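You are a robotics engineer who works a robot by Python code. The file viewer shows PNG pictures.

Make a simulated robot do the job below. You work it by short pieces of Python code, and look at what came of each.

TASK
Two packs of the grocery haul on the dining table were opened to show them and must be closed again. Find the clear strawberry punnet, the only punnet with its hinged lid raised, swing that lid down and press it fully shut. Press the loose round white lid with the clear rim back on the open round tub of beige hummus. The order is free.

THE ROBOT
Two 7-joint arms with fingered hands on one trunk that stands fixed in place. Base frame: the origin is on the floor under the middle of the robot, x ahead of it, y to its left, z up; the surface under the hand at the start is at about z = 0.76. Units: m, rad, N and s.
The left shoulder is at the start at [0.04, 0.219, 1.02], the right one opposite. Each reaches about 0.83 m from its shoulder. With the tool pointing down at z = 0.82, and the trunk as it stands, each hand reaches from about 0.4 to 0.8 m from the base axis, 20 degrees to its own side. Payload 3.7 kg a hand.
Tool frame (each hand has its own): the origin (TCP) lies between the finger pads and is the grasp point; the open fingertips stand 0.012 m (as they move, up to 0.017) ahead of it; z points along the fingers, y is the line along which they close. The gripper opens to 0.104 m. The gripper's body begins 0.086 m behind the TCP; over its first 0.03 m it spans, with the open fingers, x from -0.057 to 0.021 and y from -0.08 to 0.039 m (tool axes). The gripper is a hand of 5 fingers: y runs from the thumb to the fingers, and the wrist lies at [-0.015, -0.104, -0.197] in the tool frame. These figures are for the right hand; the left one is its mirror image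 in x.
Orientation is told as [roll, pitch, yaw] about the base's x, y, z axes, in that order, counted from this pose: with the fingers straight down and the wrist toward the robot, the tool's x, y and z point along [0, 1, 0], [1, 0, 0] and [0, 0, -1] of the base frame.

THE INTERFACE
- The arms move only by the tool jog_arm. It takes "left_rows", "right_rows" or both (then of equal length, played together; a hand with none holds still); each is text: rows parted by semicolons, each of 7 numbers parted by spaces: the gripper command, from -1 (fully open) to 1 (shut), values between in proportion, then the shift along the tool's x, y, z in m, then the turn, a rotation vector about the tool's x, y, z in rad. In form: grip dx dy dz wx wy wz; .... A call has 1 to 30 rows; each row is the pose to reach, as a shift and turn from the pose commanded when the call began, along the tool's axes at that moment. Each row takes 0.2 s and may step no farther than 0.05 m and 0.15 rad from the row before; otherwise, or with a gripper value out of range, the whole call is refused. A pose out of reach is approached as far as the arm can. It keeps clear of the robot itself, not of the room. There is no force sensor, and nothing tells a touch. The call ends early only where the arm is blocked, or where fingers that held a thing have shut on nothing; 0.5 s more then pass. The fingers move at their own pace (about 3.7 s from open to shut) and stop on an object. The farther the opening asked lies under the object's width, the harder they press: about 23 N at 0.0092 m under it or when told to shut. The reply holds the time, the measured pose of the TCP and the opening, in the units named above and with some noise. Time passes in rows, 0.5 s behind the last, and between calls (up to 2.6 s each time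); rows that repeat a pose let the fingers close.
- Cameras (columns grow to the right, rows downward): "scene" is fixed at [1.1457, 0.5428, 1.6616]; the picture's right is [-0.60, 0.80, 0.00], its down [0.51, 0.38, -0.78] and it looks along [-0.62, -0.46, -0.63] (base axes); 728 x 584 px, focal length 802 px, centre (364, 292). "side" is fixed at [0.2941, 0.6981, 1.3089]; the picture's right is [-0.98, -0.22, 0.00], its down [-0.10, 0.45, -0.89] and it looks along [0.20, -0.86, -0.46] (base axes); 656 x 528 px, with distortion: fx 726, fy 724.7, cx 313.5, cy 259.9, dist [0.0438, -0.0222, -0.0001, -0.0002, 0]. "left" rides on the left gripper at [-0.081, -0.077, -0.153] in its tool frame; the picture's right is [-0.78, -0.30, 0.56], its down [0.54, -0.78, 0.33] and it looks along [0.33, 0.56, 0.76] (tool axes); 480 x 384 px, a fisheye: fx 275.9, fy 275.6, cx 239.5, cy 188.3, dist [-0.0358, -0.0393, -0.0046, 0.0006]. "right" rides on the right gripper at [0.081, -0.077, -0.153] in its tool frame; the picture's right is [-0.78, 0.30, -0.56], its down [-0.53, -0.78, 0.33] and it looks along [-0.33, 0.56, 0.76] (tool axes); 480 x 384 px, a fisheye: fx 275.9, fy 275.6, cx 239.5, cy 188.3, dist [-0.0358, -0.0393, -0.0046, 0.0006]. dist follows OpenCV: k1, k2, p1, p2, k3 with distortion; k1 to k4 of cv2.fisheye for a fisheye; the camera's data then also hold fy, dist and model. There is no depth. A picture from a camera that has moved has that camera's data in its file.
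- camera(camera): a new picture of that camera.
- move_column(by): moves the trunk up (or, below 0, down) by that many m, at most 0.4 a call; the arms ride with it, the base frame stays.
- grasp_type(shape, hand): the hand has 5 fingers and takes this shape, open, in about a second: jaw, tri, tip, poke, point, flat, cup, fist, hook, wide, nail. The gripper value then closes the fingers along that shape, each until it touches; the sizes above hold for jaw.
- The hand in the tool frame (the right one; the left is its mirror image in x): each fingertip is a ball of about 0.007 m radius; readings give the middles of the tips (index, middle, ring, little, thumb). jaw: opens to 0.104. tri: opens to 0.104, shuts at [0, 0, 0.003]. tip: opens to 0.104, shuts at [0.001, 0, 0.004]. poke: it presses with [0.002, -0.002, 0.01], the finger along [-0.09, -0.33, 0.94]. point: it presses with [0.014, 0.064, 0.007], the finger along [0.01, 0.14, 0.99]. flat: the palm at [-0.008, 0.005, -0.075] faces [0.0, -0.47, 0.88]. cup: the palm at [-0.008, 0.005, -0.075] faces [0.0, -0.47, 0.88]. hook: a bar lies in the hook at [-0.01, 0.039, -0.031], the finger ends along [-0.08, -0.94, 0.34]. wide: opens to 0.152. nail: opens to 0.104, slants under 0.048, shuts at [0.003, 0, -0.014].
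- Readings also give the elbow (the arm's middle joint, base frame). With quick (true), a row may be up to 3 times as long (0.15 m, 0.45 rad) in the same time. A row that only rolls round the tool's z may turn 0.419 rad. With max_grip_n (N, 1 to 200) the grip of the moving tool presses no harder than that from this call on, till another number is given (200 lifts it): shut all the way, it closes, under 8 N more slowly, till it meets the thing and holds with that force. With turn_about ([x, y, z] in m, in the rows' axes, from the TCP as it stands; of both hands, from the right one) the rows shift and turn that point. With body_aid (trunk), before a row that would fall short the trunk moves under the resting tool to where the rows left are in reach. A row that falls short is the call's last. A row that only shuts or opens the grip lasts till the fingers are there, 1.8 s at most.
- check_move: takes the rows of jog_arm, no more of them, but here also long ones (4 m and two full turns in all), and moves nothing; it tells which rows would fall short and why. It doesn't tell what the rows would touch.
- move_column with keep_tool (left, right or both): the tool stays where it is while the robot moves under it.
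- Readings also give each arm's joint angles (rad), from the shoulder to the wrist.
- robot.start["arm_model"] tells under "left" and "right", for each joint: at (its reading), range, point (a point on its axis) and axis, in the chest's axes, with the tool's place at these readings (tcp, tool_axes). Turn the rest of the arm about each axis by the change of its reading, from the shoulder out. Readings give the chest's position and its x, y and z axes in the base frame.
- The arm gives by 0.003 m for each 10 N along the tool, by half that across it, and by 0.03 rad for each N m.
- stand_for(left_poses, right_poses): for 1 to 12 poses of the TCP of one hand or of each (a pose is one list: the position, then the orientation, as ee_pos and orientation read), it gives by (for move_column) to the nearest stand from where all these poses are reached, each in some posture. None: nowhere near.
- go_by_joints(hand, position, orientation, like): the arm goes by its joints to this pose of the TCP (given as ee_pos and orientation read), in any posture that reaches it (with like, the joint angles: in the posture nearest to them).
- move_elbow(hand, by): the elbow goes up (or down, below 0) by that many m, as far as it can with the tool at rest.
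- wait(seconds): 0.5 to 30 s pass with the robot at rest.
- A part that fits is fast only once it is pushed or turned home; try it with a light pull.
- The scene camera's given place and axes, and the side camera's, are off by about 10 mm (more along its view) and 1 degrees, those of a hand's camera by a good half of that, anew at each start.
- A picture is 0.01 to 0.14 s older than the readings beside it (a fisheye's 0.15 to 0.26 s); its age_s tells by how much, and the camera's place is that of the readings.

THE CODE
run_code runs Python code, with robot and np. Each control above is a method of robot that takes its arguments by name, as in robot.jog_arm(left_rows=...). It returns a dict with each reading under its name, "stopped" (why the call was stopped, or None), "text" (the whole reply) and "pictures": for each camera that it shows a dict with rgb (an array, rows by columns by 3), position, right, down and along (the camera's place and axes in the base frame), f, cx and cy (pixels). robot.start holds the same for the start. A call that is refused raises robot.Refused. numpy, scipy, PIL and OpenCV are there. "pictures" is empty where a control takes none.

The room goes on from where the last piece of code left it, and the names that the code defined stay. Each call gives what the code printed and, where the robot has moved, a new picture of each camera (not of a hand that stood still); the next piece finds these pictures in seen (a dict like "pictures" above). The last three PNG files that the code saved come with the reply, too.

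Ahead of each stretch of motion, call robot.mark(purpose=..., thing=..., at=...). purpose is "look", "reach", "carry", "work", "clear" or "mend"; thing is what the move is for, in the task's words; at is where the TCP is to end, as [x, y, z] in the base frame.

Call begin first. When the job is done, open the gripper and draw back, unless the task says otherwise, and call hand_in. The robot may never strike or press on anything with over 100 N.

Request:
begin()

```text
The code runs in /workdir/runs/start0.
t: 0.0
left_ee_pos: [0.5236, 0.2737, 1.1488]
left_orientation: [0.0, 0.0, 0.001]
left_gripper_width: 0.1039
left_shape: jaw
left_fingertips: [[-0.0068, 0.0581, 0.0029], [0.0111, 0.0586, 0.0037], [0.028, 0.0599, 0.0], [0.0427, 0.0567, -0.0187], [-0.0002, -0.059, 0.0019]]
left_joint angles: [1.848, 0.635, -0.785, 1.337, 1.114, -2.012, 0.478]
left_elbow: [0.2891, 0.3961, 1.1064]
right_ee_pos: [0.5407, -0.2357, 1.0728]
right_orientation: [-0.001, 0.001, -0.001]
right_gripper_width: 0.1036
right_shape: jaw
right_fingertips: [[0.0056, 0.0575, 0.0031], [-0.0107, 0.0595, 0.0038], [-0.0286, 0.058, 0.0005], [-0.0428, 0.0569, -0.0201], [0.0002, -0.0586, 0.0027]]
right_joint angles: [1.759, 0.709, -0.981, 1.525, -1.936, 1.819, -2.471]
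right_elbow: [0.2838, -0.4156, 1.0773]
trunk travel left (down, up): [-0.257, 0.215]
chest position: [0.0022, 0.0, 1.0191]
chest axes: [[1.0, -0.0002, -0.002], [0.0002, 1.0, 0.0], [0.002, 0.0, 1.0]]
at 0 s; pictures: scene, right, left, side
```

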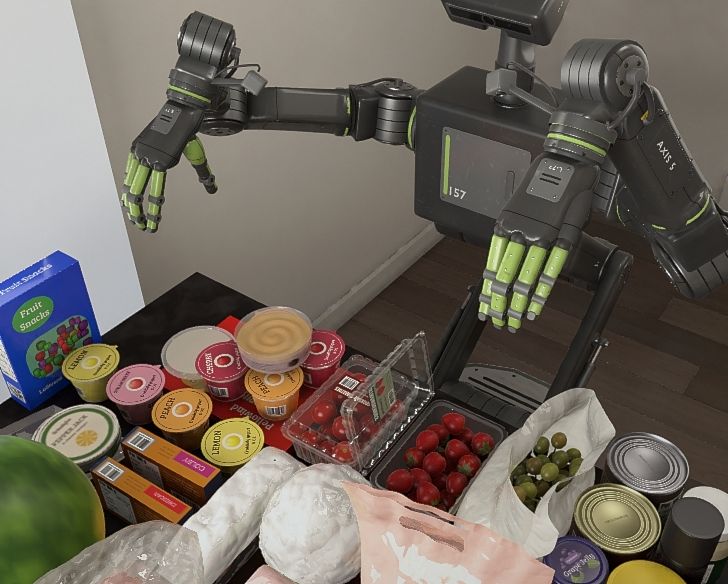

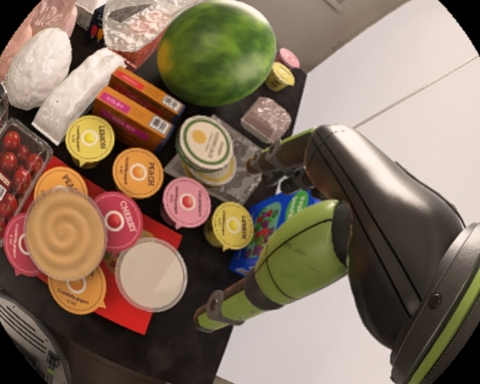

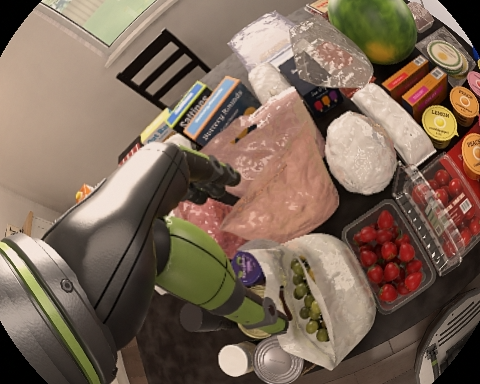

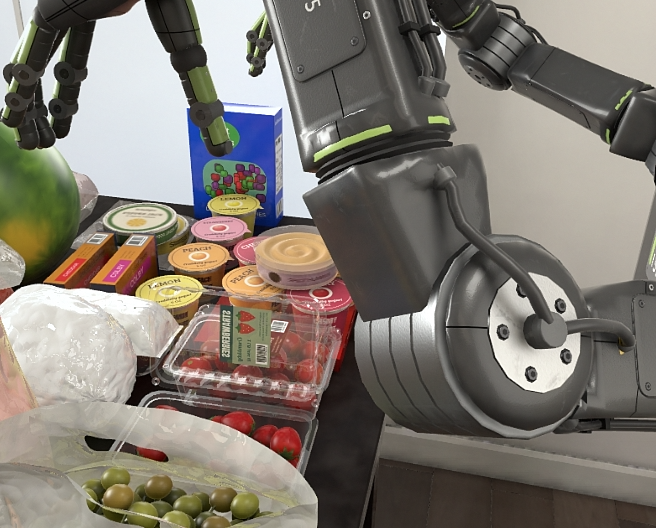

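```python
import cv2, numpy as np, pickle
from PIL import Image
S=robot.start
print(S.keys())
print(S['text'])
P0=S['pictures']
for k,p in P0.items():
    print(k,{a:(b if a!='rgb' else b.shape) for a,b in p.items()})
print(S['arm_model'])
def crop(p,x0,y0,x1,y1,s,name,grid=True,step=20):
    im=p['rgb'] if isinstance(p,dict) else p
    c=cv2.resize(im[y0:y1,x0:x1],None,fx=s,fy=s,interpolation=cv2.INTER_CUBIC).copy()
    if grid:
        for x in range((x0//step+1)*step,x1,step):
            X=int((x-x0+.5)*s); cv2.line(c,(X,0),(X,8),(0,255,255),1); cv2.putText(c,str(x),(X-12,20),0,0.4,(0,255,255),1)
        for y in range((y0//step+1)*step,y1,step):
            Y=int((y-y0+.5)*s); cv2.line(c,(0,Y),(8,Y),(0,255,255),1); cv2.putText(c,str(y),(10,Y+4),0,0.4,(0,255,255),1)
    Image.fromarray(c).save(name)
    return c
crop(P0['scene'],140,280,360,440,5,'a.png')
crop(P0['scene'],270,310,530,540,4,'b.png')
crop(P0['side'],100,200,380,490,4,'c.png')
```

```text
dict_keys(['stopped', 'text', 't', 'left_ee_pos', 'left_orientation', 'left_gripper_width', 'left_shape', 'left_fingertips', 'left_joint angles', 'left_elbow', 'right_ee_pos', 'right_orientation', 'right_gripper_width', 'right_shape', 'right_fingertips', 'right_joint angles', 'right_elbow', 'trunk travel left (down, up)', 'chest position', 'chest axes', 'pictures', 'arm_model'])
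t: 0.0
left_ee_pos: [0.5236, 0.2737, 1.1488]
left_orientation: [0.0, 0.0, 0.001]
left_gripper_width: 0.1039
left_shape: jaw
left_fingertips: [[-0.0068, 0.0581, 0.0029], [0.0111, 0.0586, 0.0037], [0.028, 0.0599, 0.0], [0.0427, 0.0567, -0.0187], [-0.0002, -0.059, 0.0019]]
left_joint angles: [1.848, 0.635, -0.785, 1.337, 1.114, -2.012, 0.478]
left_elbow: [0.2891, 0.3961, 1.1064]
right_ee_pos: [0.5407, -0.2357, 1.0728]
right_orientation: [-0.001, 0.001, -0.001]
right_gripper_width: 0.1036
right_shape: jaw
right_fingertips: [[0.0056, 0.0575, 0.0031], [-0.0107, 0.0595, 0.0038], [-0.0286, 0.058, 0.0005], [-0.0428, 0.0569, -0.0201], [0.0002, -0.0586, 0.0027]]
right_joint angles: [1.759, 0.709, -0.981, 1.525, -1.936, 1.819, -2.471]
right_elbow: [0.2838, -0.4156, 1.0773]
trunk travel left (down, up): [-0.257, 0.215]
chest position: [0.0022, 0.0, 1.0191]
chest axes: [[1.0, -0.0002, -0.002], [0.0002, 1.0, 0.0], [0.002, 0.0, 1.0]]
scene {'position': array([1.1457, 0.5428, 1.6616]), 'right': array([-0.597 ,  0.8023,  0.    ]), 'down': array([ 0.5065,  0.3769, -0.7755]), 'along': array([-0.6222, -0.4629, -0.6313]), 'f': 802.3, 'cx': 364.0, 'cy': 292.0, 'age_s': 0.042, 'rgb': (584, 728, 3)}
right {'position': array([ 0.4645, -0.1554,  1.2268]), 'right': array([ 0.2972, -0.7778,  0.5539]), 'down': array([-0.7787, -0.5331, -0.3309]), 'along': array([ 0.5527, -0.3329, -0.764 ]), 'f': 275.9, 'cx': 239.5, 'cy': 188.3, 'fy': 275.6, 'dist': array([-0.0358, -0.0393, -0.0046,  0.0006]), 'model': 'fisheye', 'age_s': 0.172, 'rgb': (384, 480, 3)}
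left {'position': array([0.4452, 0.1923, 1.3018]), 'right': array([-0.2965, -0.7754, -0.5575]), 'down': array([-0.7765,  0.5356, -0.332 ]), 'along': array([ 0.5561,  0.3345, -0.7608]), 'f': 275.9, 'cx': 239.5, 'cy': 188.3, 'fy': 275.6, 'dist': array([-0.0358, -0.0393, -0.0046,  0.0006]), 'model': 'fisheye', 'age_s': 0.247, 'rgb': (384, 480, 3)}
side {'position': array([0.2941, 0.6981, 1.3089]), 'right': array([-0.9751, -0.2218,  0.    ]), 'down': array([-0.103 ,  0.453 , -0.8855]), 'along': array([ 0.1964, -0.8635, -0.4646]), 'f': 726.0, 'cx': 313.5, 'cy': 259.9, 'fy': 724.7, 'dist': array([ 0.0438, -0.0222, -0.0001, -0.0002,  0.    ]), 'model': 'radial', 'age_s': 0.04, 'rgb': (528, 656, 3)}
{'left': {'at': [1.84848, 0.63582, -0.78522, 1.33727, 1.11282, -2.01236, 0.47805], 'range': [[-1.15192, 2.96706], [-0.40143, 2.56563], [-2.56563, 2.56563], [0.03491, 2.51327], [-2.86234, 2.86234], [-2.00713, 2.00713], [-3.00197, 3.00197]], 'point': [[0.038, 0.1506, 0.0007], [0.038, 0.2191, 0.0007], [0.1115, 0.2756, 0.0218], [0.2874, 0.3961, 0.0871], [0.3372, 0.3713, 0.165], [0.4132, 0.2885, 0.3294], [0.4464, 0.2885, 0.2856]], 'axis': [[0.0, -1.0, 0.0], [-0.2761, 0.0, 0.9611], [-0.7733, -0.5939, -0.2221], [0.5989, -0.569, -0.5635], [-0.3816, 0.4159, -0.8255], [-0.3667, -0.8879, -0.2778], [-0.6041, 0.0001, 0.7969]], 'slides': [False, False, False, False, False, False, False], 'tcp': [0.5182, 0.2735, 0.1325], 'tool_axes': [[0.0001, 1.0, -0.0001], [1.0, -0.0001, 0.0029], [0.0029, -0.0001, -1.0]]}, 'right': {'at': [1.75999, 0.70843, -0.98105, 1.52559, -1.93609, 1.81828, -2.47208], 'range': [[-1.15192, 2.96706], [-0.40143, 2.56563], [-2.56563, 2.56563], [0.03491, 2.51327], [-2.86234, 2.86234], [-2.00713, 2.00713], [-3.00197, 3.00197]], 'point': [[0.038, -0.1507, 0.0007], [0.038, -0.2192, 0.0007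], [0.1089, -0.2811, 0.0144], [0.283, -0.4129, 0.0594], [0.3404, -0.3702, 0.123], [0.4317, -0.2505, 0.2534], [0.4649, -0.2505, 0.2096]], 'axis': [[0.0, -1.0, 0.0], [0.1901, 0.0, -0.9818], [0.7456, -0.6506, 0.1443], [-0.5132, -0.4224, 0.7471], [0.4584, 0.6011, 0.6547], [-0.4944, 0.7846, -0.3741], [0.6038, 0.0004, -0.7972]], 'slides': [False, False, False, False, False, False, False], 'tcp': [0.5366, -0.2354, 0.0564], 'tool_axes': [[0.0004, 1.0, 0.0007], [1.0, -0.0004, 0.0024], [0.0024, 0.0007, -1.0]]}}
at 0 s; pictures: a.png, b.png, c.png
```

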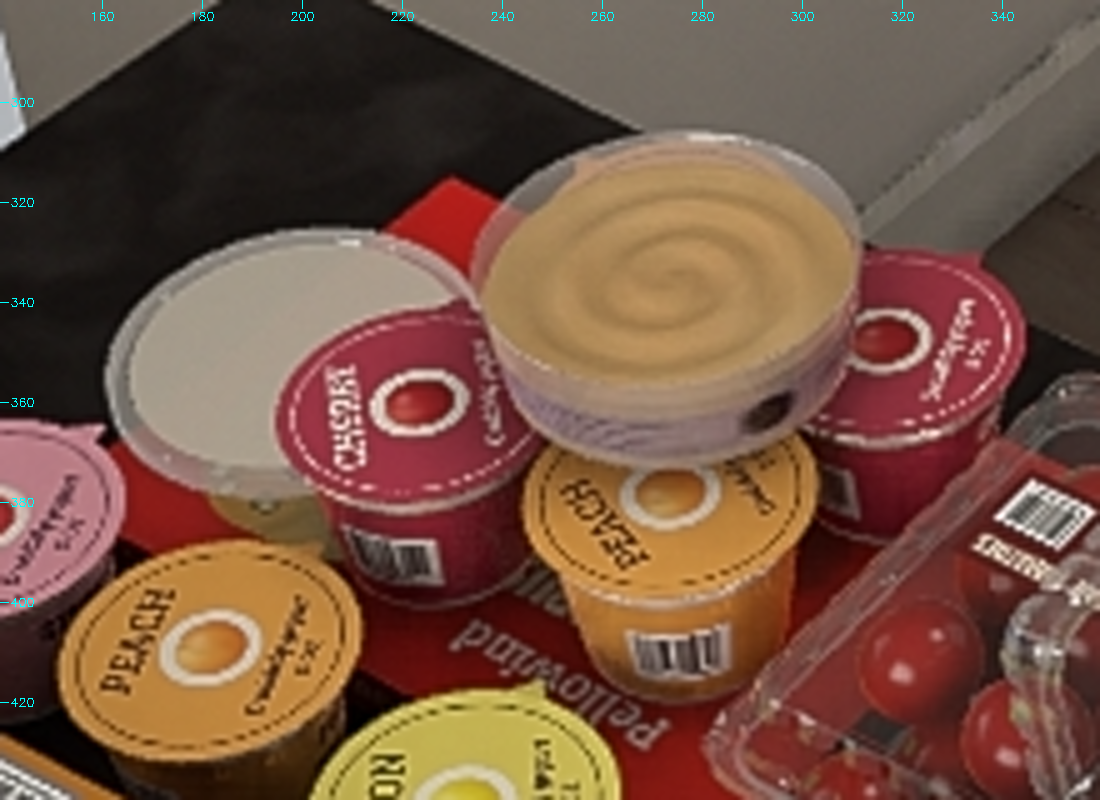

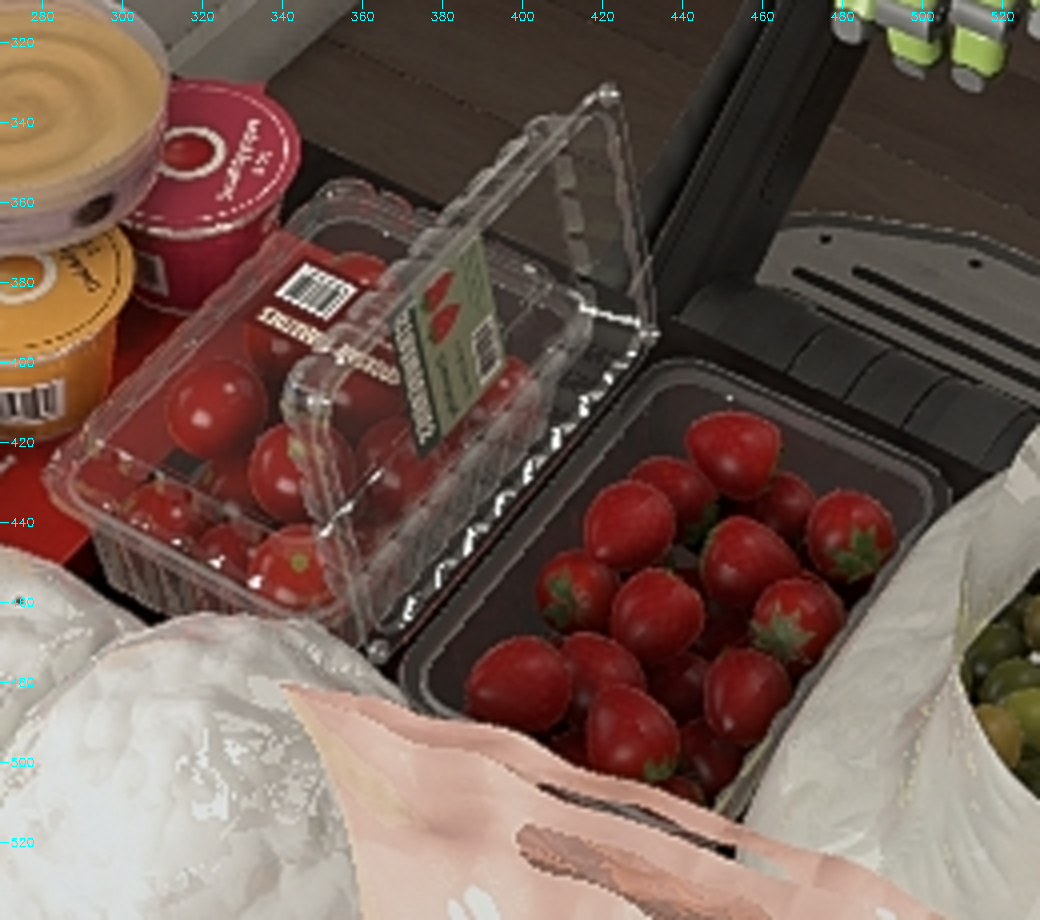

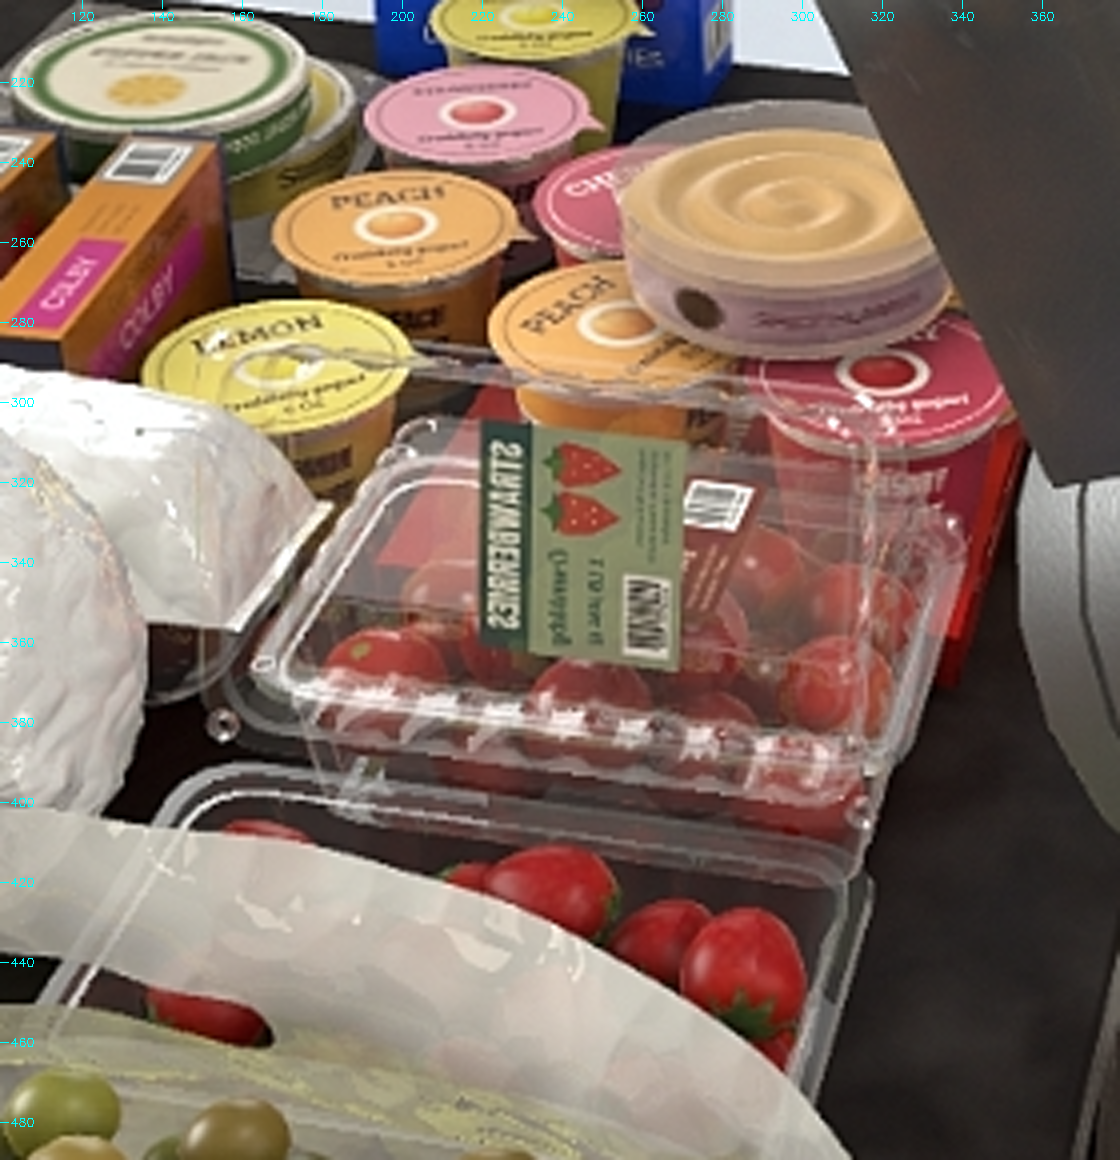

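```python
crop(P0['right'],0,140,220,350,5,'a.png')
crop(P0['left'],300,120,480,330,5,'b.png')
crop(P0['scene'],340,370,640,584,3,'c.png')
```

```text
at 0 s; pictures: a.png, b.png, c.png
```

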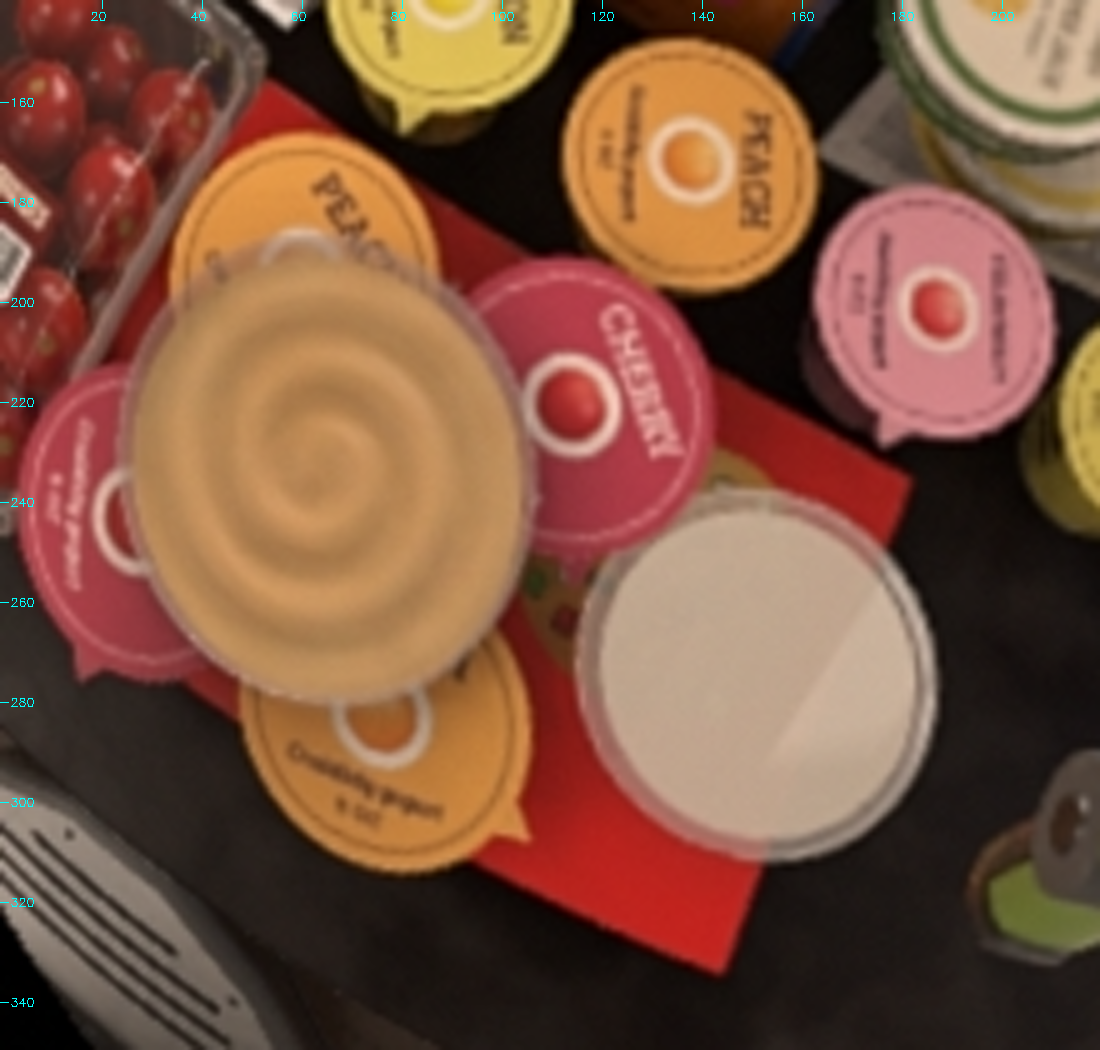

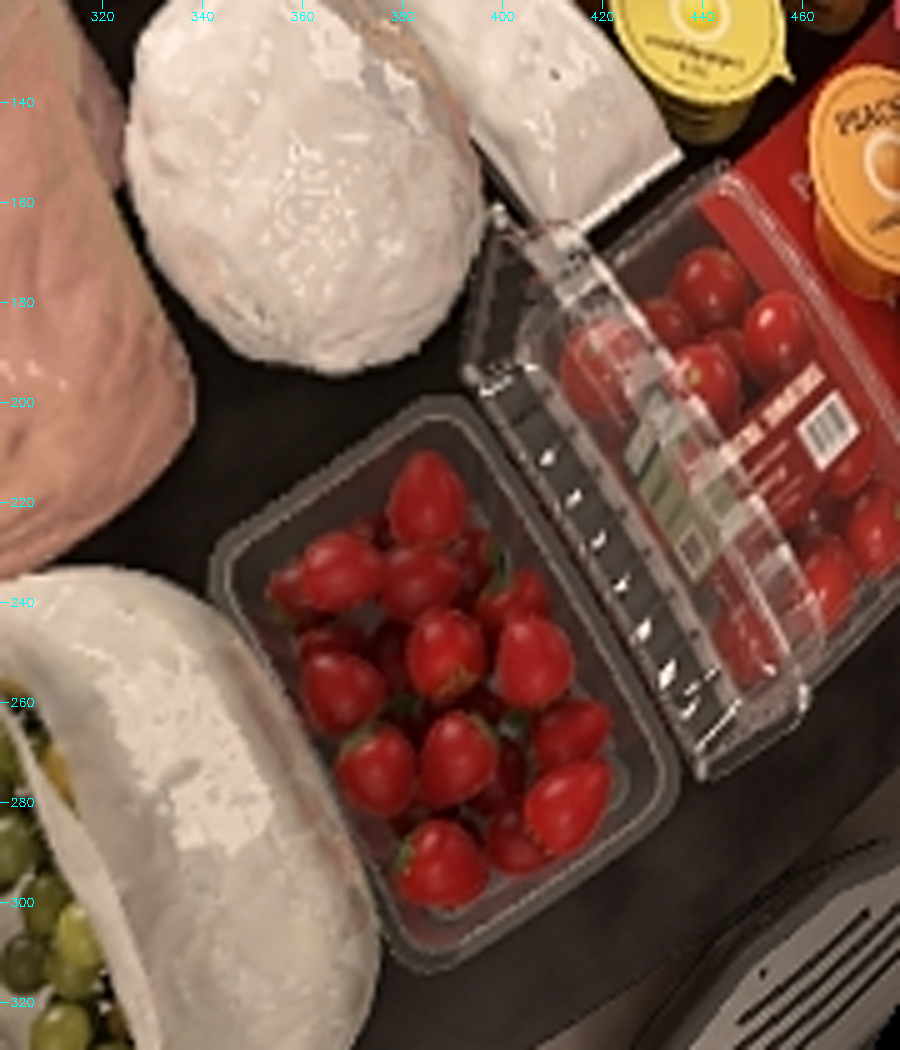

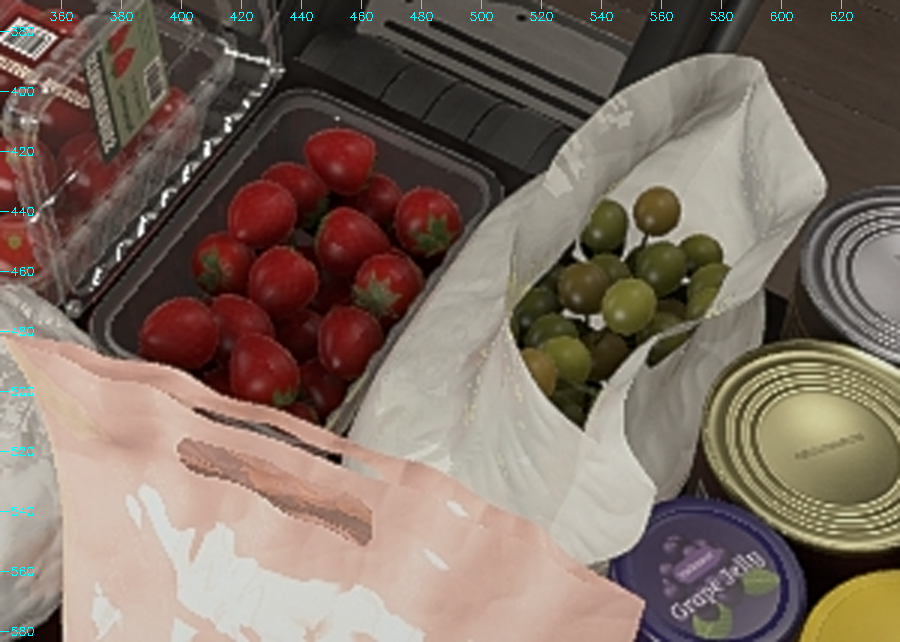

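```python
from scipy.spatial.transform import Rotation as Rot
from scipy.optimize import least_squares
def camR(p): 
    M=np.array([p['right'],p['down'],p['along']],float).T
    u,s,vt=np.linalg.svd(M); return u@vt
def KD(p):
    K=np.array([[p['f'],0,p['cx']],[0,p.get('fy',p['f']),p['cy']],[0,0,1.]])
    return K,np.array(p.get('dist',np.zeros(5)),float)
def proj(p,X):
    X=np.atleast_2d(np.array(X,float)); Xc=(X-p['position'])@camR(p); K,D=KD(p)
    if p.get('model')=='fisheye':
        r=np.hypot(Xc[:,0],Xc[:,1]); th=np.arctan2(r,Xc[:,2])
        td=th*(1+D[0]*th**2+D[1]*th**4+D[2]*th**6+D[3]*th**8)
        uv=Xc[:,:2]*(td/np.maximum(r,1e-9))[:,None]
        return uv*[K[0,0],K[1,1]]+[K[0,2],K[1,2]]
    return cv2.projectPoints(Xc,np.zeros(3),np.zeros(3),K,D)[0][:,0]
def ray(p,uv):
    K,D=KD(p); uv=np.array(uv,float).reshape(-1,1,2)
    if p.get('model')=='fisheye':
        n=(uv[:,0]-[K[0,2],K[1,2]])/[K[0,0],K[1,1]]; td=np.hypot(n[:,0],n[:,1]); th=td.copy()
        for _ in range(20):
            f=th*(1+D[0]*th**2+D[1]*th**4+D[2]*th**6+D[3]*th**8)-td
            th-=f/(1+3*D[0]*th**2+5*D[1]*th**4+7*D[2]*th**6+9*D[3]*th**8)
        d=np.c_[n/np.maximum(td,1e-9)[:,None]*np.sin(th)[:,None],np.cos(th)]
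    else:
        n=cv2.undistortPoints(uv,K,D)[:,0]; d=np.c_[n,np.ones(len(n))]
    d=d@camR(p).T
    return d/np.linalg.norm(d,axis=1)[:,None]
def onz(p,uv,z):
    d=ray(p,uv); return p['position']+d*((z-p['position'][2])/d[:,2])[:,None]
def tri(obs):
    A=np.zeros((3,3));b=np.zeros(3)
    for p,uv in obs:
        d=ray(p,uv)[0]; M=np.eye(3)-np.outer(d,d); A+=M; b+=M@p['position']
    X=np.linalg.solve(A,b)
    return X,[np.round(proj(p,X)[0]-uv,1) for p,uv in obs]
np.set_printoptions(precision=4,suppress=True,linewidth=150)
R0=np.array([[0,1,0],[1,0,0],[0,0,-1.]]).T
def oriR(o): return Rot.from_euler('xyz',o).as_matrix()@R0
def Rori(R): return Rot.from_matrix(R@R0.T).as_euler('xyz')
def cc(x0,y0,s,X,Y): return (x0+X/s-.5,y0+Y/s-.5)
sa=lambda X,Y:cc(140,280,5,X,Y); sb=lambda X,Y:cc(270,310,4,X,Y); sd=lambda X,Y:cc(100,200,4,X,Y)
ra=lambda X,Y:cc(0,140,5,X,Y); la=lambda X,Y:cc(300,120,5,X,Y)
F={
'peachT':{'scene':sa(211,648),'side':sd(396,224),'right':ra(692,162)},
'cherry1':{'scene':sa(419,402),'right':ra(572,404)},
'cherry2':{'scene':sa(884,339),'side':sd(882,371)},
'peachB':{'scene':sa(670,493),'side':sd(622,322)},
'straw':{'side':sd(478,112),'right':ra(938,308)},
'lemonTab':{'scene':sa(543,681),'right':ra(404,135),'left':la(794,80)},
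'barcodeT':{'scene':sb(316,292),'side':sd(716,504),'left':la(829,432)},
'lidc_hinge_near':{'scene':sb(650,331),'side':sd(860,822),'left':la(704,770)},
'lidc_hinge_far':{'scene':sb(377,651),'side':sd(222,724),'left':la(470,374)},
'lidc_top_near':{'scene':sb(609,95),'left':la(805,695)},
'lidc_top_far':{'scene':sb(297,403),'left':la(498,212)},
}
for k,o in F.items():
    print(k,*tri([(P0[c],uv) for c,uv in o.items()]))
for h in ['left','right']:
    T=np.array(S[h+'_ee_pos'])+np.array(S[h+'_fingertips'])@oriR(S[h+'_orientation']).T
    print(h,proj(P0['scene'],T),proj(P0['side'],T))
crop(P0['scene'],100,130,240,250,7,'a.png',step=10)
crop(P0['scene'],460,230,590,350,7,'b.png',step=10)
crop(P0['side'],0,20,290,180,4,'c.png')
```

```text
peachT [ 0.6661 -0.1502  0.8209] [array([ -5.9, -14. ]), array([-8., 11.]), array([-3.2,  0.6])]
cherry1 [ 0.5751 -0.1552  0.8185] [array([-4.7, -0.4]), array([-4.4,  0.8])]
cherry2 [ 0.467  -0.0559  0.8412] [array([ -1.8, -11.3]), array([-7.6, 11.7])]
peachB [ 0.5546 -0.065   0.842 ] [array([ -2.2, -12.4]), array([-7.9, 11.9])]
straw [ 0.6599 -0.2462  0.8409] [array([-2.4, -1.1]), array([-1. ,  2.2])]
lemonTab [ 0.6194 -0.0646  0.8004] [array([-4.6, -3.7]), array([-3.1,  4.5]), array([-3.7, -0.7])]
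barcodeT [0.4943 0.0255 0.8386] [array([ -2.5, -12.4]), array([-4.9, 13.2]), array([-1.5, -1.8])]
lidc_hinge_near [0.4261 0.1245 0.8178] [array([-3.8, -9.8]), array([-2.5, 11.3]), array([-2.3, -1.1])]
lidc_hinge_far [0.601  0.1308 0.8197] [array([ -3.8, -12.7]), array([-4. , 14.6]), array([-2.3, -2.6])]
lidc_top_near [0.4219 0.0996 0.9006] [array([-3.7, -1.3]), array([-2.1,  3.3])]
lidc_top_far [0.6049 0.1058 0.9041] [array([-1.7, -0.8]), array([-0.8,  1.3])]
left [[479.0929 302.2888]
 [494.4442 310.0636]
 [509.3381 314.5569]
 [526.7919 303.9877]
 [538.9632 248.5211]] [[ 45.748  143.3378]
 [ 30.8017 152.79  ]
 [ 13.2978 155.6371]
 [ -1.8298 134.9577]
 [203.2306 158.3572]]
right [[144.521  210.028 ]
 [135.2874 207.1139]
 [126.8513 200.2207]
 [117.6219 183.4773]
 [204.2874 172.5181]] [[245.6036  80.5125]
 [247.858   78.0496]
 [252.7063  72.593 ]
 [255.8814  55.1478]
 [331.5989  84.0596]]
at 0 s; pictures: a.png, b.png, c.png
```

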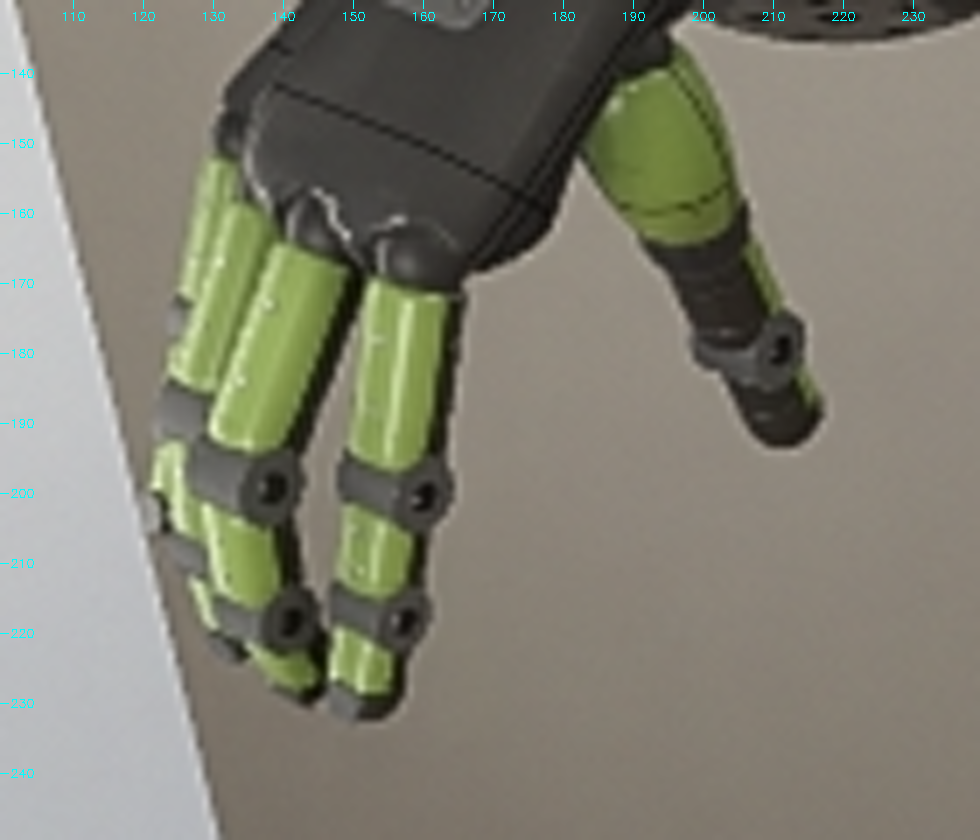

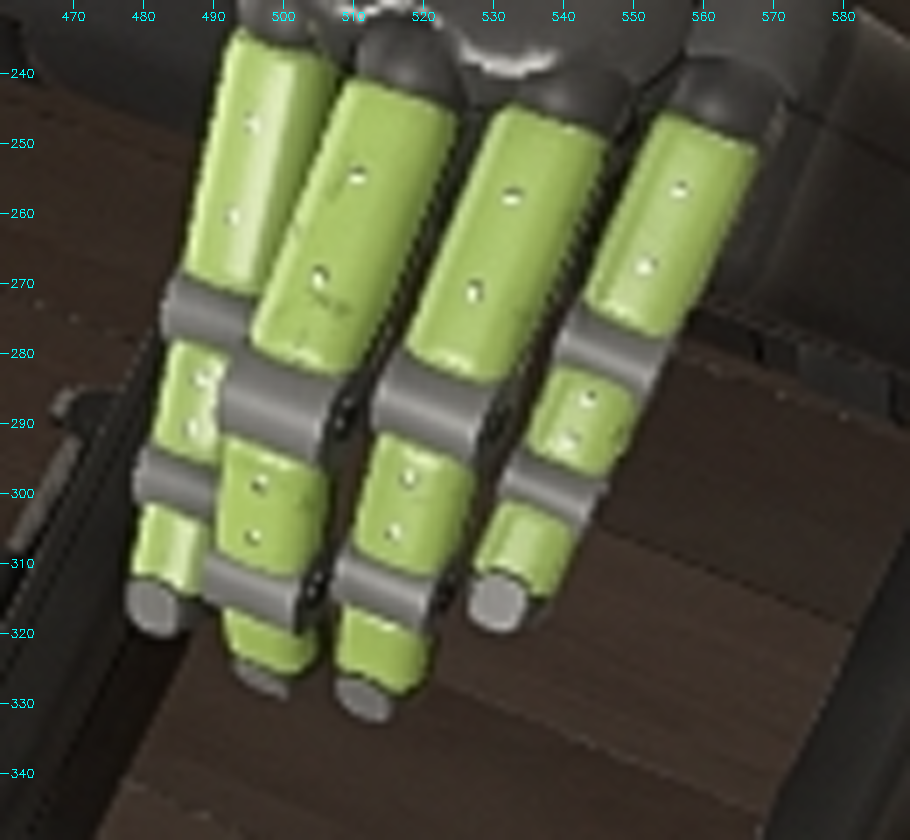

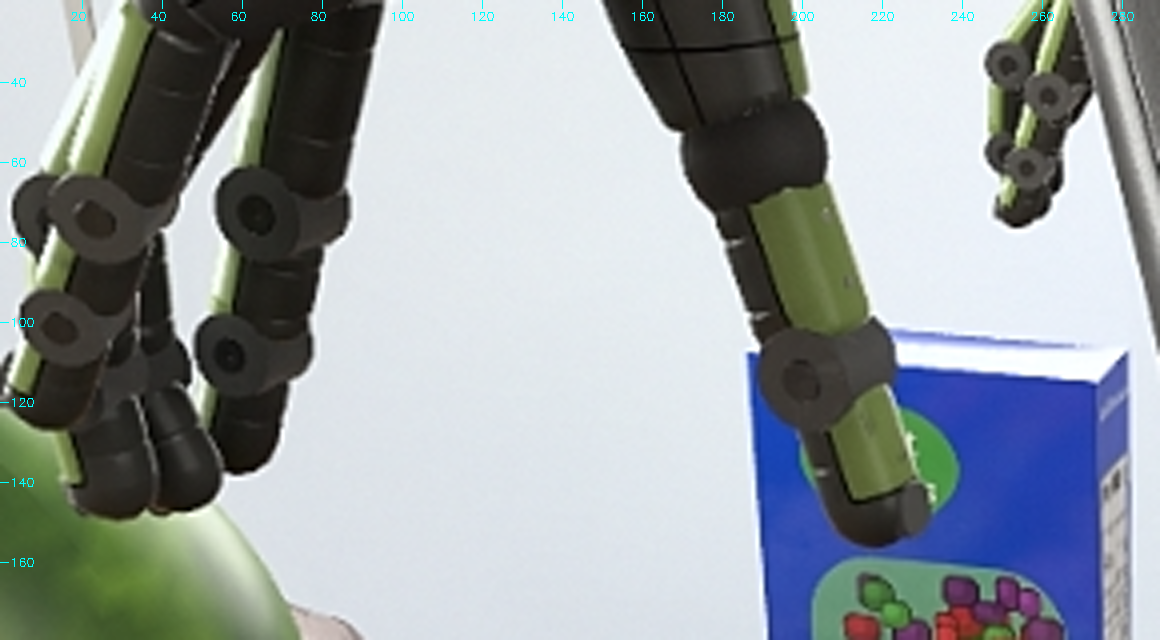

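```python
def avg(cam,n=6):
    ps=[robot.camera(camera=cam)['pictures'][cam] for _ in range(n)]
    p=dict(ps[0]); p['rgb']=np.mean([q['rgb'].astype(float) for q in ps],0).round().astype(np.uint8)
    for k in ['position','right','down','along']: p[k]=np.mean([q[k] for q in ps],0)
    return p
A0={c:avg(c) for c in ['scene','side','left','right']}
r=robot.camera(camera='scene'); print(r['text'])
for c in ['left','right']: print(A0[c]['position'],A0[c]['along'],P0[c]['position'],P0[c]['along'])
crop(A0['right'],60,40,340,350,4,'a.png')
crop(A0['left'],200,0,480,384,3,'b.png')
crop(A0['scene'],0,240,300,540,4,'c.png')
```

```text
taken
[0.4452 0.1923 1.3018] [ 0.5561  0.3345 -0.7608] [0.4452 0.1923 1.3018] [ 0.5561  0.3345 -0.7608]
[ 0.4645 -0.1554  1.2268] [ 0.5527 -0.3329 -0.764 ] [ 0.4645 -0.1554  1.2268] [ 0.5527 -0.3329 -0.764 ]
at 0 s; pictures: a.png, b.png, c.png
```

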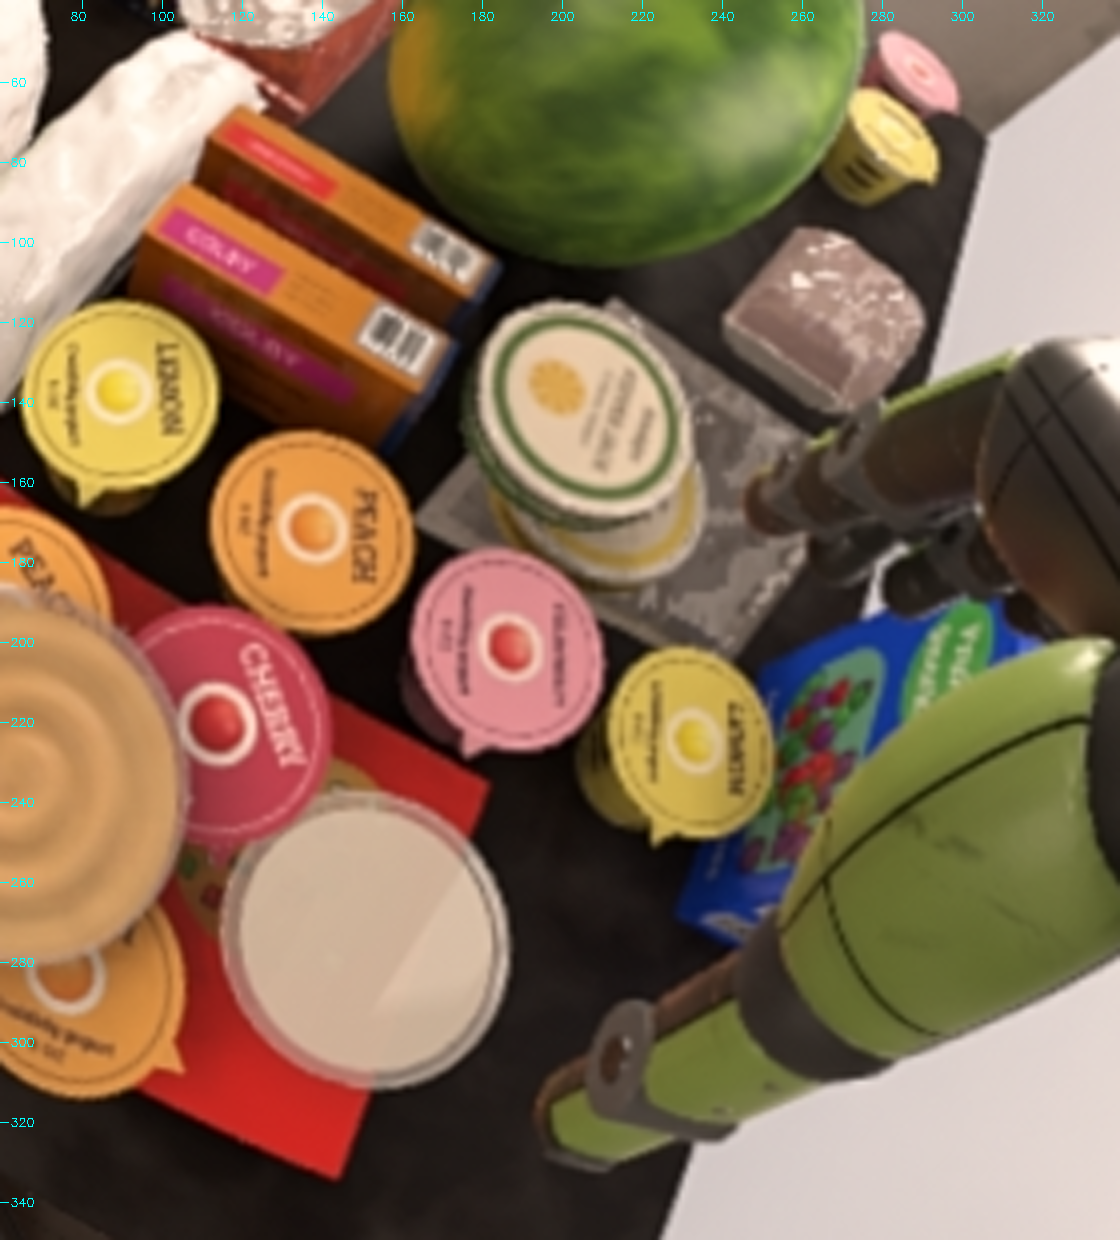

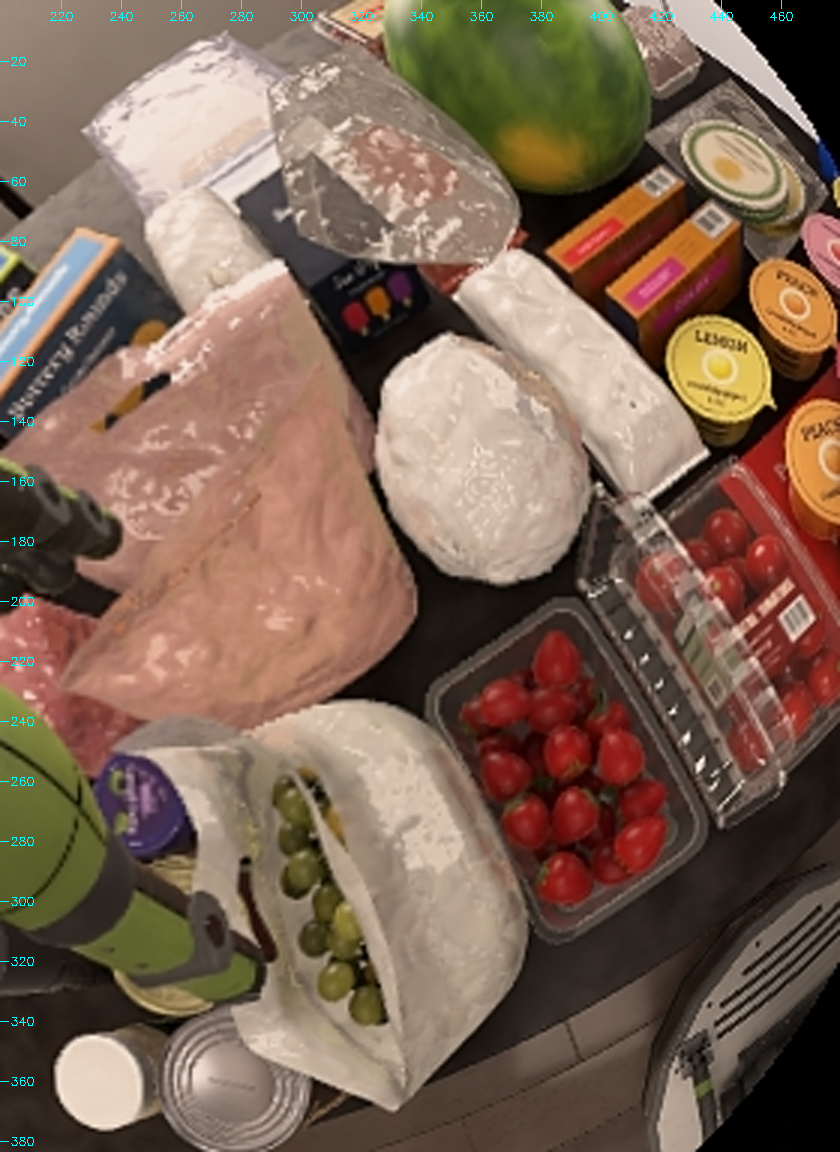

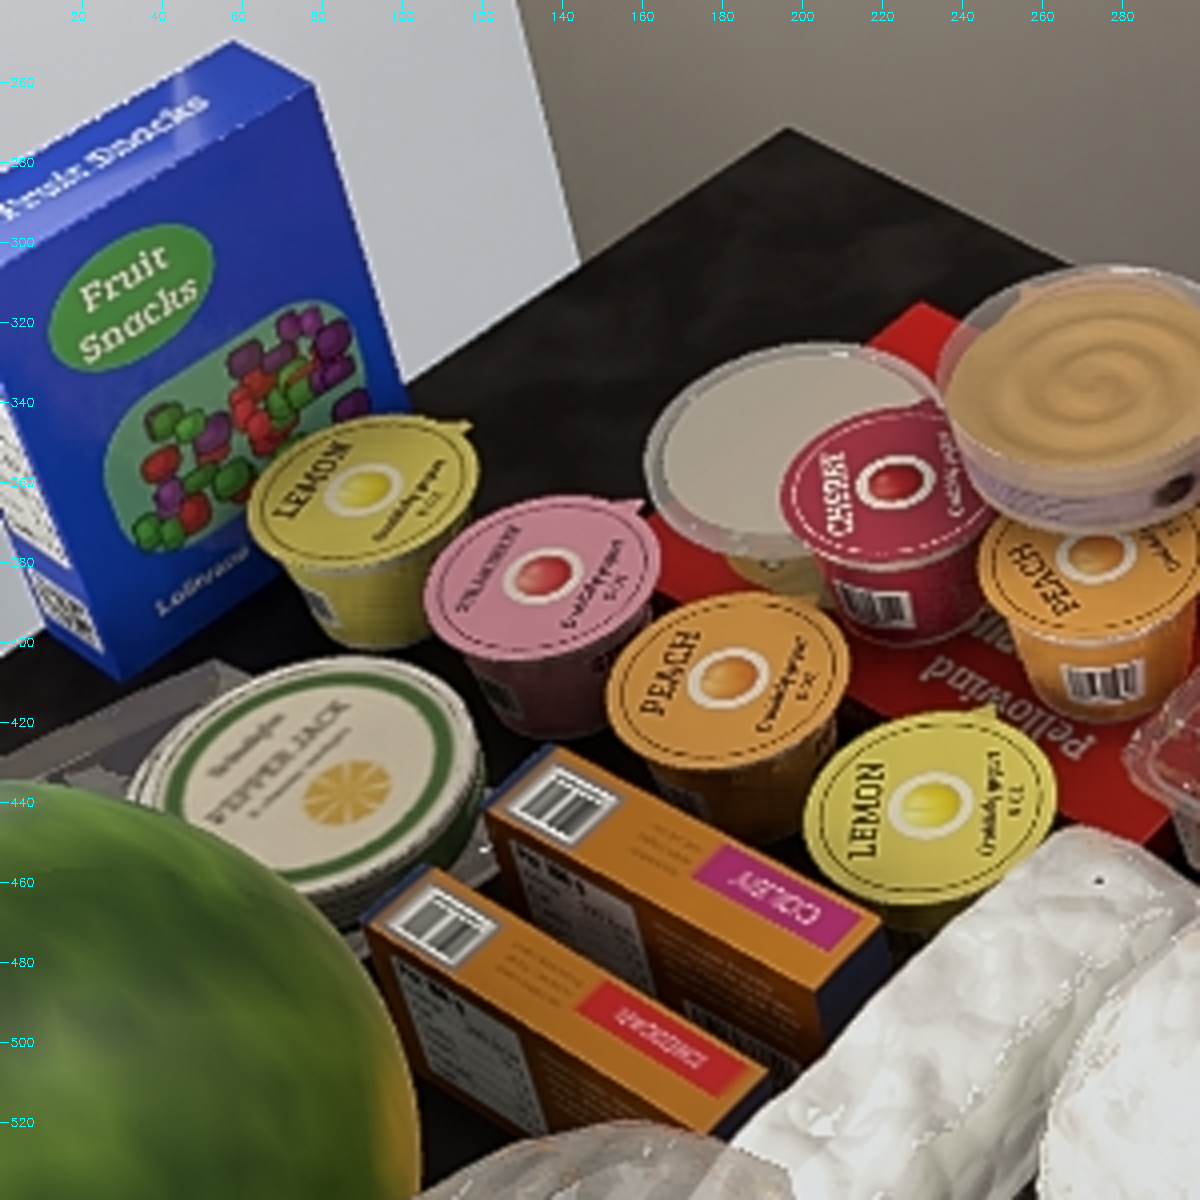

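```python
rb=lambda X,Y:cc(60,40,4,X,Y); lb=lambda X,Y:cc(200,0,3,X,Y); sc=lambda X,Y:cc(0,240,4,X,Y); se=lambda X,Y:cc(340,370,3,X,Y)
F['peachT']['left']=lb(794,301)
F['straw']['scene']=sc(542,576)
F.update({
'lemon1':{'scene':sc(930,804),'right':rb(119,391),'left':lb(719,365),'side':sd(280,367)},
'lemon2':{'scene':sc(364,489),'right':rb(693,740)},
'lemon2tab':{'scene':sc(473,426),'right':rb(655,847),'side':sd(655,36)},
'strawtab':{'scene':sc(645,501),'right':rb(467,759),'side':sd(607,130)},
'pj':{'scene':sc(347,792),'right':rb(557,387),'side':sd(146,90),'left':lb(727,168)},
'bc1':{'scene':sc(564,803),'right':rb(397,336),'side':sd(148,163),'left':lb(711,219)},
'bc2':{'scene':sc(441,925),'right':rb(446,254),'left':lb(658,183)},
'colby':{'scene':sc(776,898),'right':rb(221,251),'left':lb(654,282),'side':sd(74,284)},
'ched':{'scene':sc(658,1038),'right':rb(277,160),'left':lb(592,240)},
'boxc':{'scene':sc(921,302),'right':rb(339,1180)},
'dot':{'scene':sc(1099,880),'left':la(555,75),'side':sd(140,431)},
'jelly':{'scene':se(700,563),'left':lb(118,803)},
'bagtip':{'scene':se(758,61),'left':lb(396,1109)},
})
Fk=dict(F); del Fk['jelly']; del Fk['bagtip']
def tips(r,h): return np.array(r[h+'_ee_pos'])+np.array(r[h+'_fingertips'])@oriR(r[h+'_orientation']).T
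TL,TR=tips(S,'left'),tips(S,'right')
f1=lambda X,Y:cc(100,130,7,X,Y); f2=lambda X,Y:cc(460,230,7,X,Y); f3=lambda X,Y:cc(0,20,4,X,Y)
CP=[('scene',TR[0],f1(367,686)),('scene',TR[4],f1(783,410)),('scene',TL[0],f2(168,596)),('scene',TL[2],f2(380,675)),('scene',TL[3],f2(510,590)),
('side',TL[0],f3(243,440)),('side',TL[1],f3(183,476)),('side',TL[2],f3(114,482)),('side',TL[3],f3(48,394)),('side',TL[4],f3(877,503)),('side',TR[0],f3(1018,207)),
('right',TR[0],rb(775,503)),('right',TR[4],rb(585,1118)),('left',TL[0],lb(98,533)),('left',TL[4],lb(235,965))]
def corr(p,d):
    q=dict(p); R=camR(p); q['position']=np.array(p['position'])+R@d[:3]; R2=R@Rot.from_rotvec(d[3:6]).as_matrix()
    q['right'],q['down'],q['along']=R2.T; return q
CAMS=['scene','side','left','right']
VIEWS={c:(c,P0[c]) for c in CAMS}
def BA(Fk,CP,verbose=True):
    names=list(Fk); X0=[tri([(VIEWS[c][1],uv) for c,uv in Fk[n].items()])[0] for n in names]
    def res(x):
        D={c:x[6*i:6*i+6] for i,c in enumerate(CAMS)}
        C={v:corr(p,D[c]) for v,(c,p) in VIEWS.items()}; X=dict(zip(names,x[24:].reshape(-1,3))); r=[]
        for n in names:
            for c,uv in Fk[n].items(): r+=list((proj(C[c],X[n])[0]-uv)/(0.8 if n.startswith('lidc') else 0.4))
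        for c,T,uv in CP:
            d=np.linalg.norm(T-C[c]['position']); r+=list((proj(C[c],T)[0]-uv)/(0.0015/d*C[c]['f']))
        for c in CAMS:
            k=1 if c in('scene','side') else .55
            r+=list(D[c][:3]/(k*np.array([.007,.007,.014])))+list(D[c][3:]/(k*.012))
        for g in [['peachT','straw','lemon1','lemon2'],['cherry1','cherry2','peachB']]:
            z=np.array([X[n][2] for n in g]); r+=list((z-z.mean())/.0005)
        return np.array(r)
    s=least_squares(res,np.r_[np.zeros(24),np.ravel(X0)],loss='soft_l1',f_scale=2,x_scale=0.01)
    D={c:s.x[6*i:6*i+6] for i,c in enumerate(CAMS)}; C={v:corr(p,D[c]) for v,(c,p) in VIEWS.items()}
    X=dict(zip(names,s.x[24:].reshape(-1,3)))
    if verbose:
        print(s.cost,len(s.fun)); 
        for c in CAMS: print(c,D[c])
        for n in names: print(n,X[n],[tuple(np.round(proj(C[c],X[n])[0]-uv,1).tolist()) for c,uv in Fk[n].items()])
        for c,T,uv in CP: print(c,np.round(proj(C[c],T)[0]-uv,1))
    return D,C,X
D,C,X=BA(Fk,CP)
for k in ['jelly','bagtip']: print(k,*tri([(C[c],uv) for c,uv in F[k].items()]))
```

```text
38.14453008813568 189
scene [ 0.0056 -0.0013 -0.0074  0.0143 -0.0133  0.0157]
side [-0.0066  0.0035 -0.0017 -0.0083 -0.0021 -0.0129]
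left [-0.0057 -0.0024 -0.0033  0.0189  0.0015 -0.002 ]
right [ 0.0004  0.004   0.0073 -0.0028 -0.0037 -0.0031]
peachT [ 0.6671 -0.1584  0.8181] [(-0.1, -0.1), (0.0, 0.2), (0.1, -0.2), (0.0, 0.3)]
cherry1 [ 0.5712 -0.1647  0.8387] [(0.0, -0.0), (0.0, -0.0)]
cherry2 [ 0.4679 -0.0675  0.8387] [(0.1, 0.1), (0.1, -0.1)]
peachB [ 0.5564 -0.0765  0.8387] [(-0.0, -0.0), (0.0, 0.0)]
straw [ 0.6712 -0.2544  0.8179] [(-0.3, -0.0), (0.3, 0.1), (0.3, -0.1)]
lemonTab [ 0.6185 -0.0732  0.8148] [(-0.3, -0.0), (-0.4, 0.2), (-0.2, -0.2)]
barcodeT [0.4982 0.0183 0.8378] [(0.2, -0.3), (-0.0, 0.3), (0.0, -0.5)]
lidc_hinge_near [0.43   0.1197 0.8163] [(0.0, 2.1), (0.8, -1.0), (-0.6, 0.1)]
lidc_hinge_far [0.6061 0.1257 0.8189] [(-0.0, 0.3), (0.3, -0.2), (-0.4, 0.0)]
lidc_top_near [0.431  0.0984 0.9257] [(-0.4, -0.1), (-0.3, 0.3)]
lidc_top_far [0.6088 0.1009 0.9245] [(1.1, 0.5), (0.9, -1.4)]
lemon1 [ 0.668  -0.0563  0.818 ] [(0.1, 0.4), (-0.1, 0.2), (0.2, 0.3), (-0.1, -0.5)]
lemon2 [ 0.6802 -0.348   0.818 ] [(0.3, 0.2), (0.4, -0.0)]
lemon2tab [ 0.6279 -0.3496  0.8131] [(-0.4, -0.6), (-0.3, -0.2), (0.1, 0.4)]
strawtab [ 0.6192 -0.2579  0.8147] [(-0.5, -0.1), (-0.4, -0.2), (0.3, 0.1)]
pj [ 0.7889 -0.2152  0.8311] [(0.1, 0.1), (0.1, -0.0), (0.1, 0.0), (-0.1, -0.2)]
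bc1 [ 0.7528 -0.1421  0.8405] [(0.1, 0.1), (-0.0, 0.3), (-0.1, -0.3), (-0.2, 0.0)]
bc2 [ 0.8103 -0.1368  0.8378] [(0.1, 0.1), (0.1, 0.1), (-0.0, -0.2)]
colby [ 0.7385 -0.0551  0.8392] [(-0.2, -0.3), (-0.3, 0.0), (0.5, 0.2), (-0.5, 0.1)]
ched [ 0.7997 -0.044   0.8387] [(0.2, 0.1), (0.4, -0.2), (0.2, 0.2)]
boxc [ 0.4402 -0.2891  0.7773] [(-0.0, -0.0), (-0.0, 0.0)]
dot [0.6732 0.0297 0.8436] [(-0.0, 0.0), (-0.2, -0.1), (0.2, 0.0)]
scene [ 0.5 -0.7]
scene [-0.3  0.6]
scene [ 0.1 -1.4]
scene [-0. -1.]
scene [-1.6  0.4]
side [-1.1 -0.2]
side [-0.7 -0.1]
side [-0.5  0.9]
side [1.7 1.8]
side [-2.2  0.8]
side [ 0.4 -0.2]
right [1.  1.2]
right [ 1.2 -2.3]
left [-0.2  1.6]
left [-2.1  1.4]
jelly [0.6137 0.4217 0.8988] [array([ 4.2, -0.5]), array([ 1.5, -2. ])]
bagtip [0.3816 0.3325 0.9105] [array([-0.5,  0.1]), array([-0.2,  0.3])]
at 0 s; pictures: none, as the robot has not moved
```

```python
for c in CAMS: C[c]['rgb']=A0[c]['rgb']
crop(C['scene'],150,310,250,395,11,'a.png',step=10)
crop(C['scene'],225,295,325,385,11,'b.png',step=10)
crop(C['right'],100,225,200,325,10,'c.png',step=10)
```

```text
at 0 s; pictures: a.png, b.png, c.png
```

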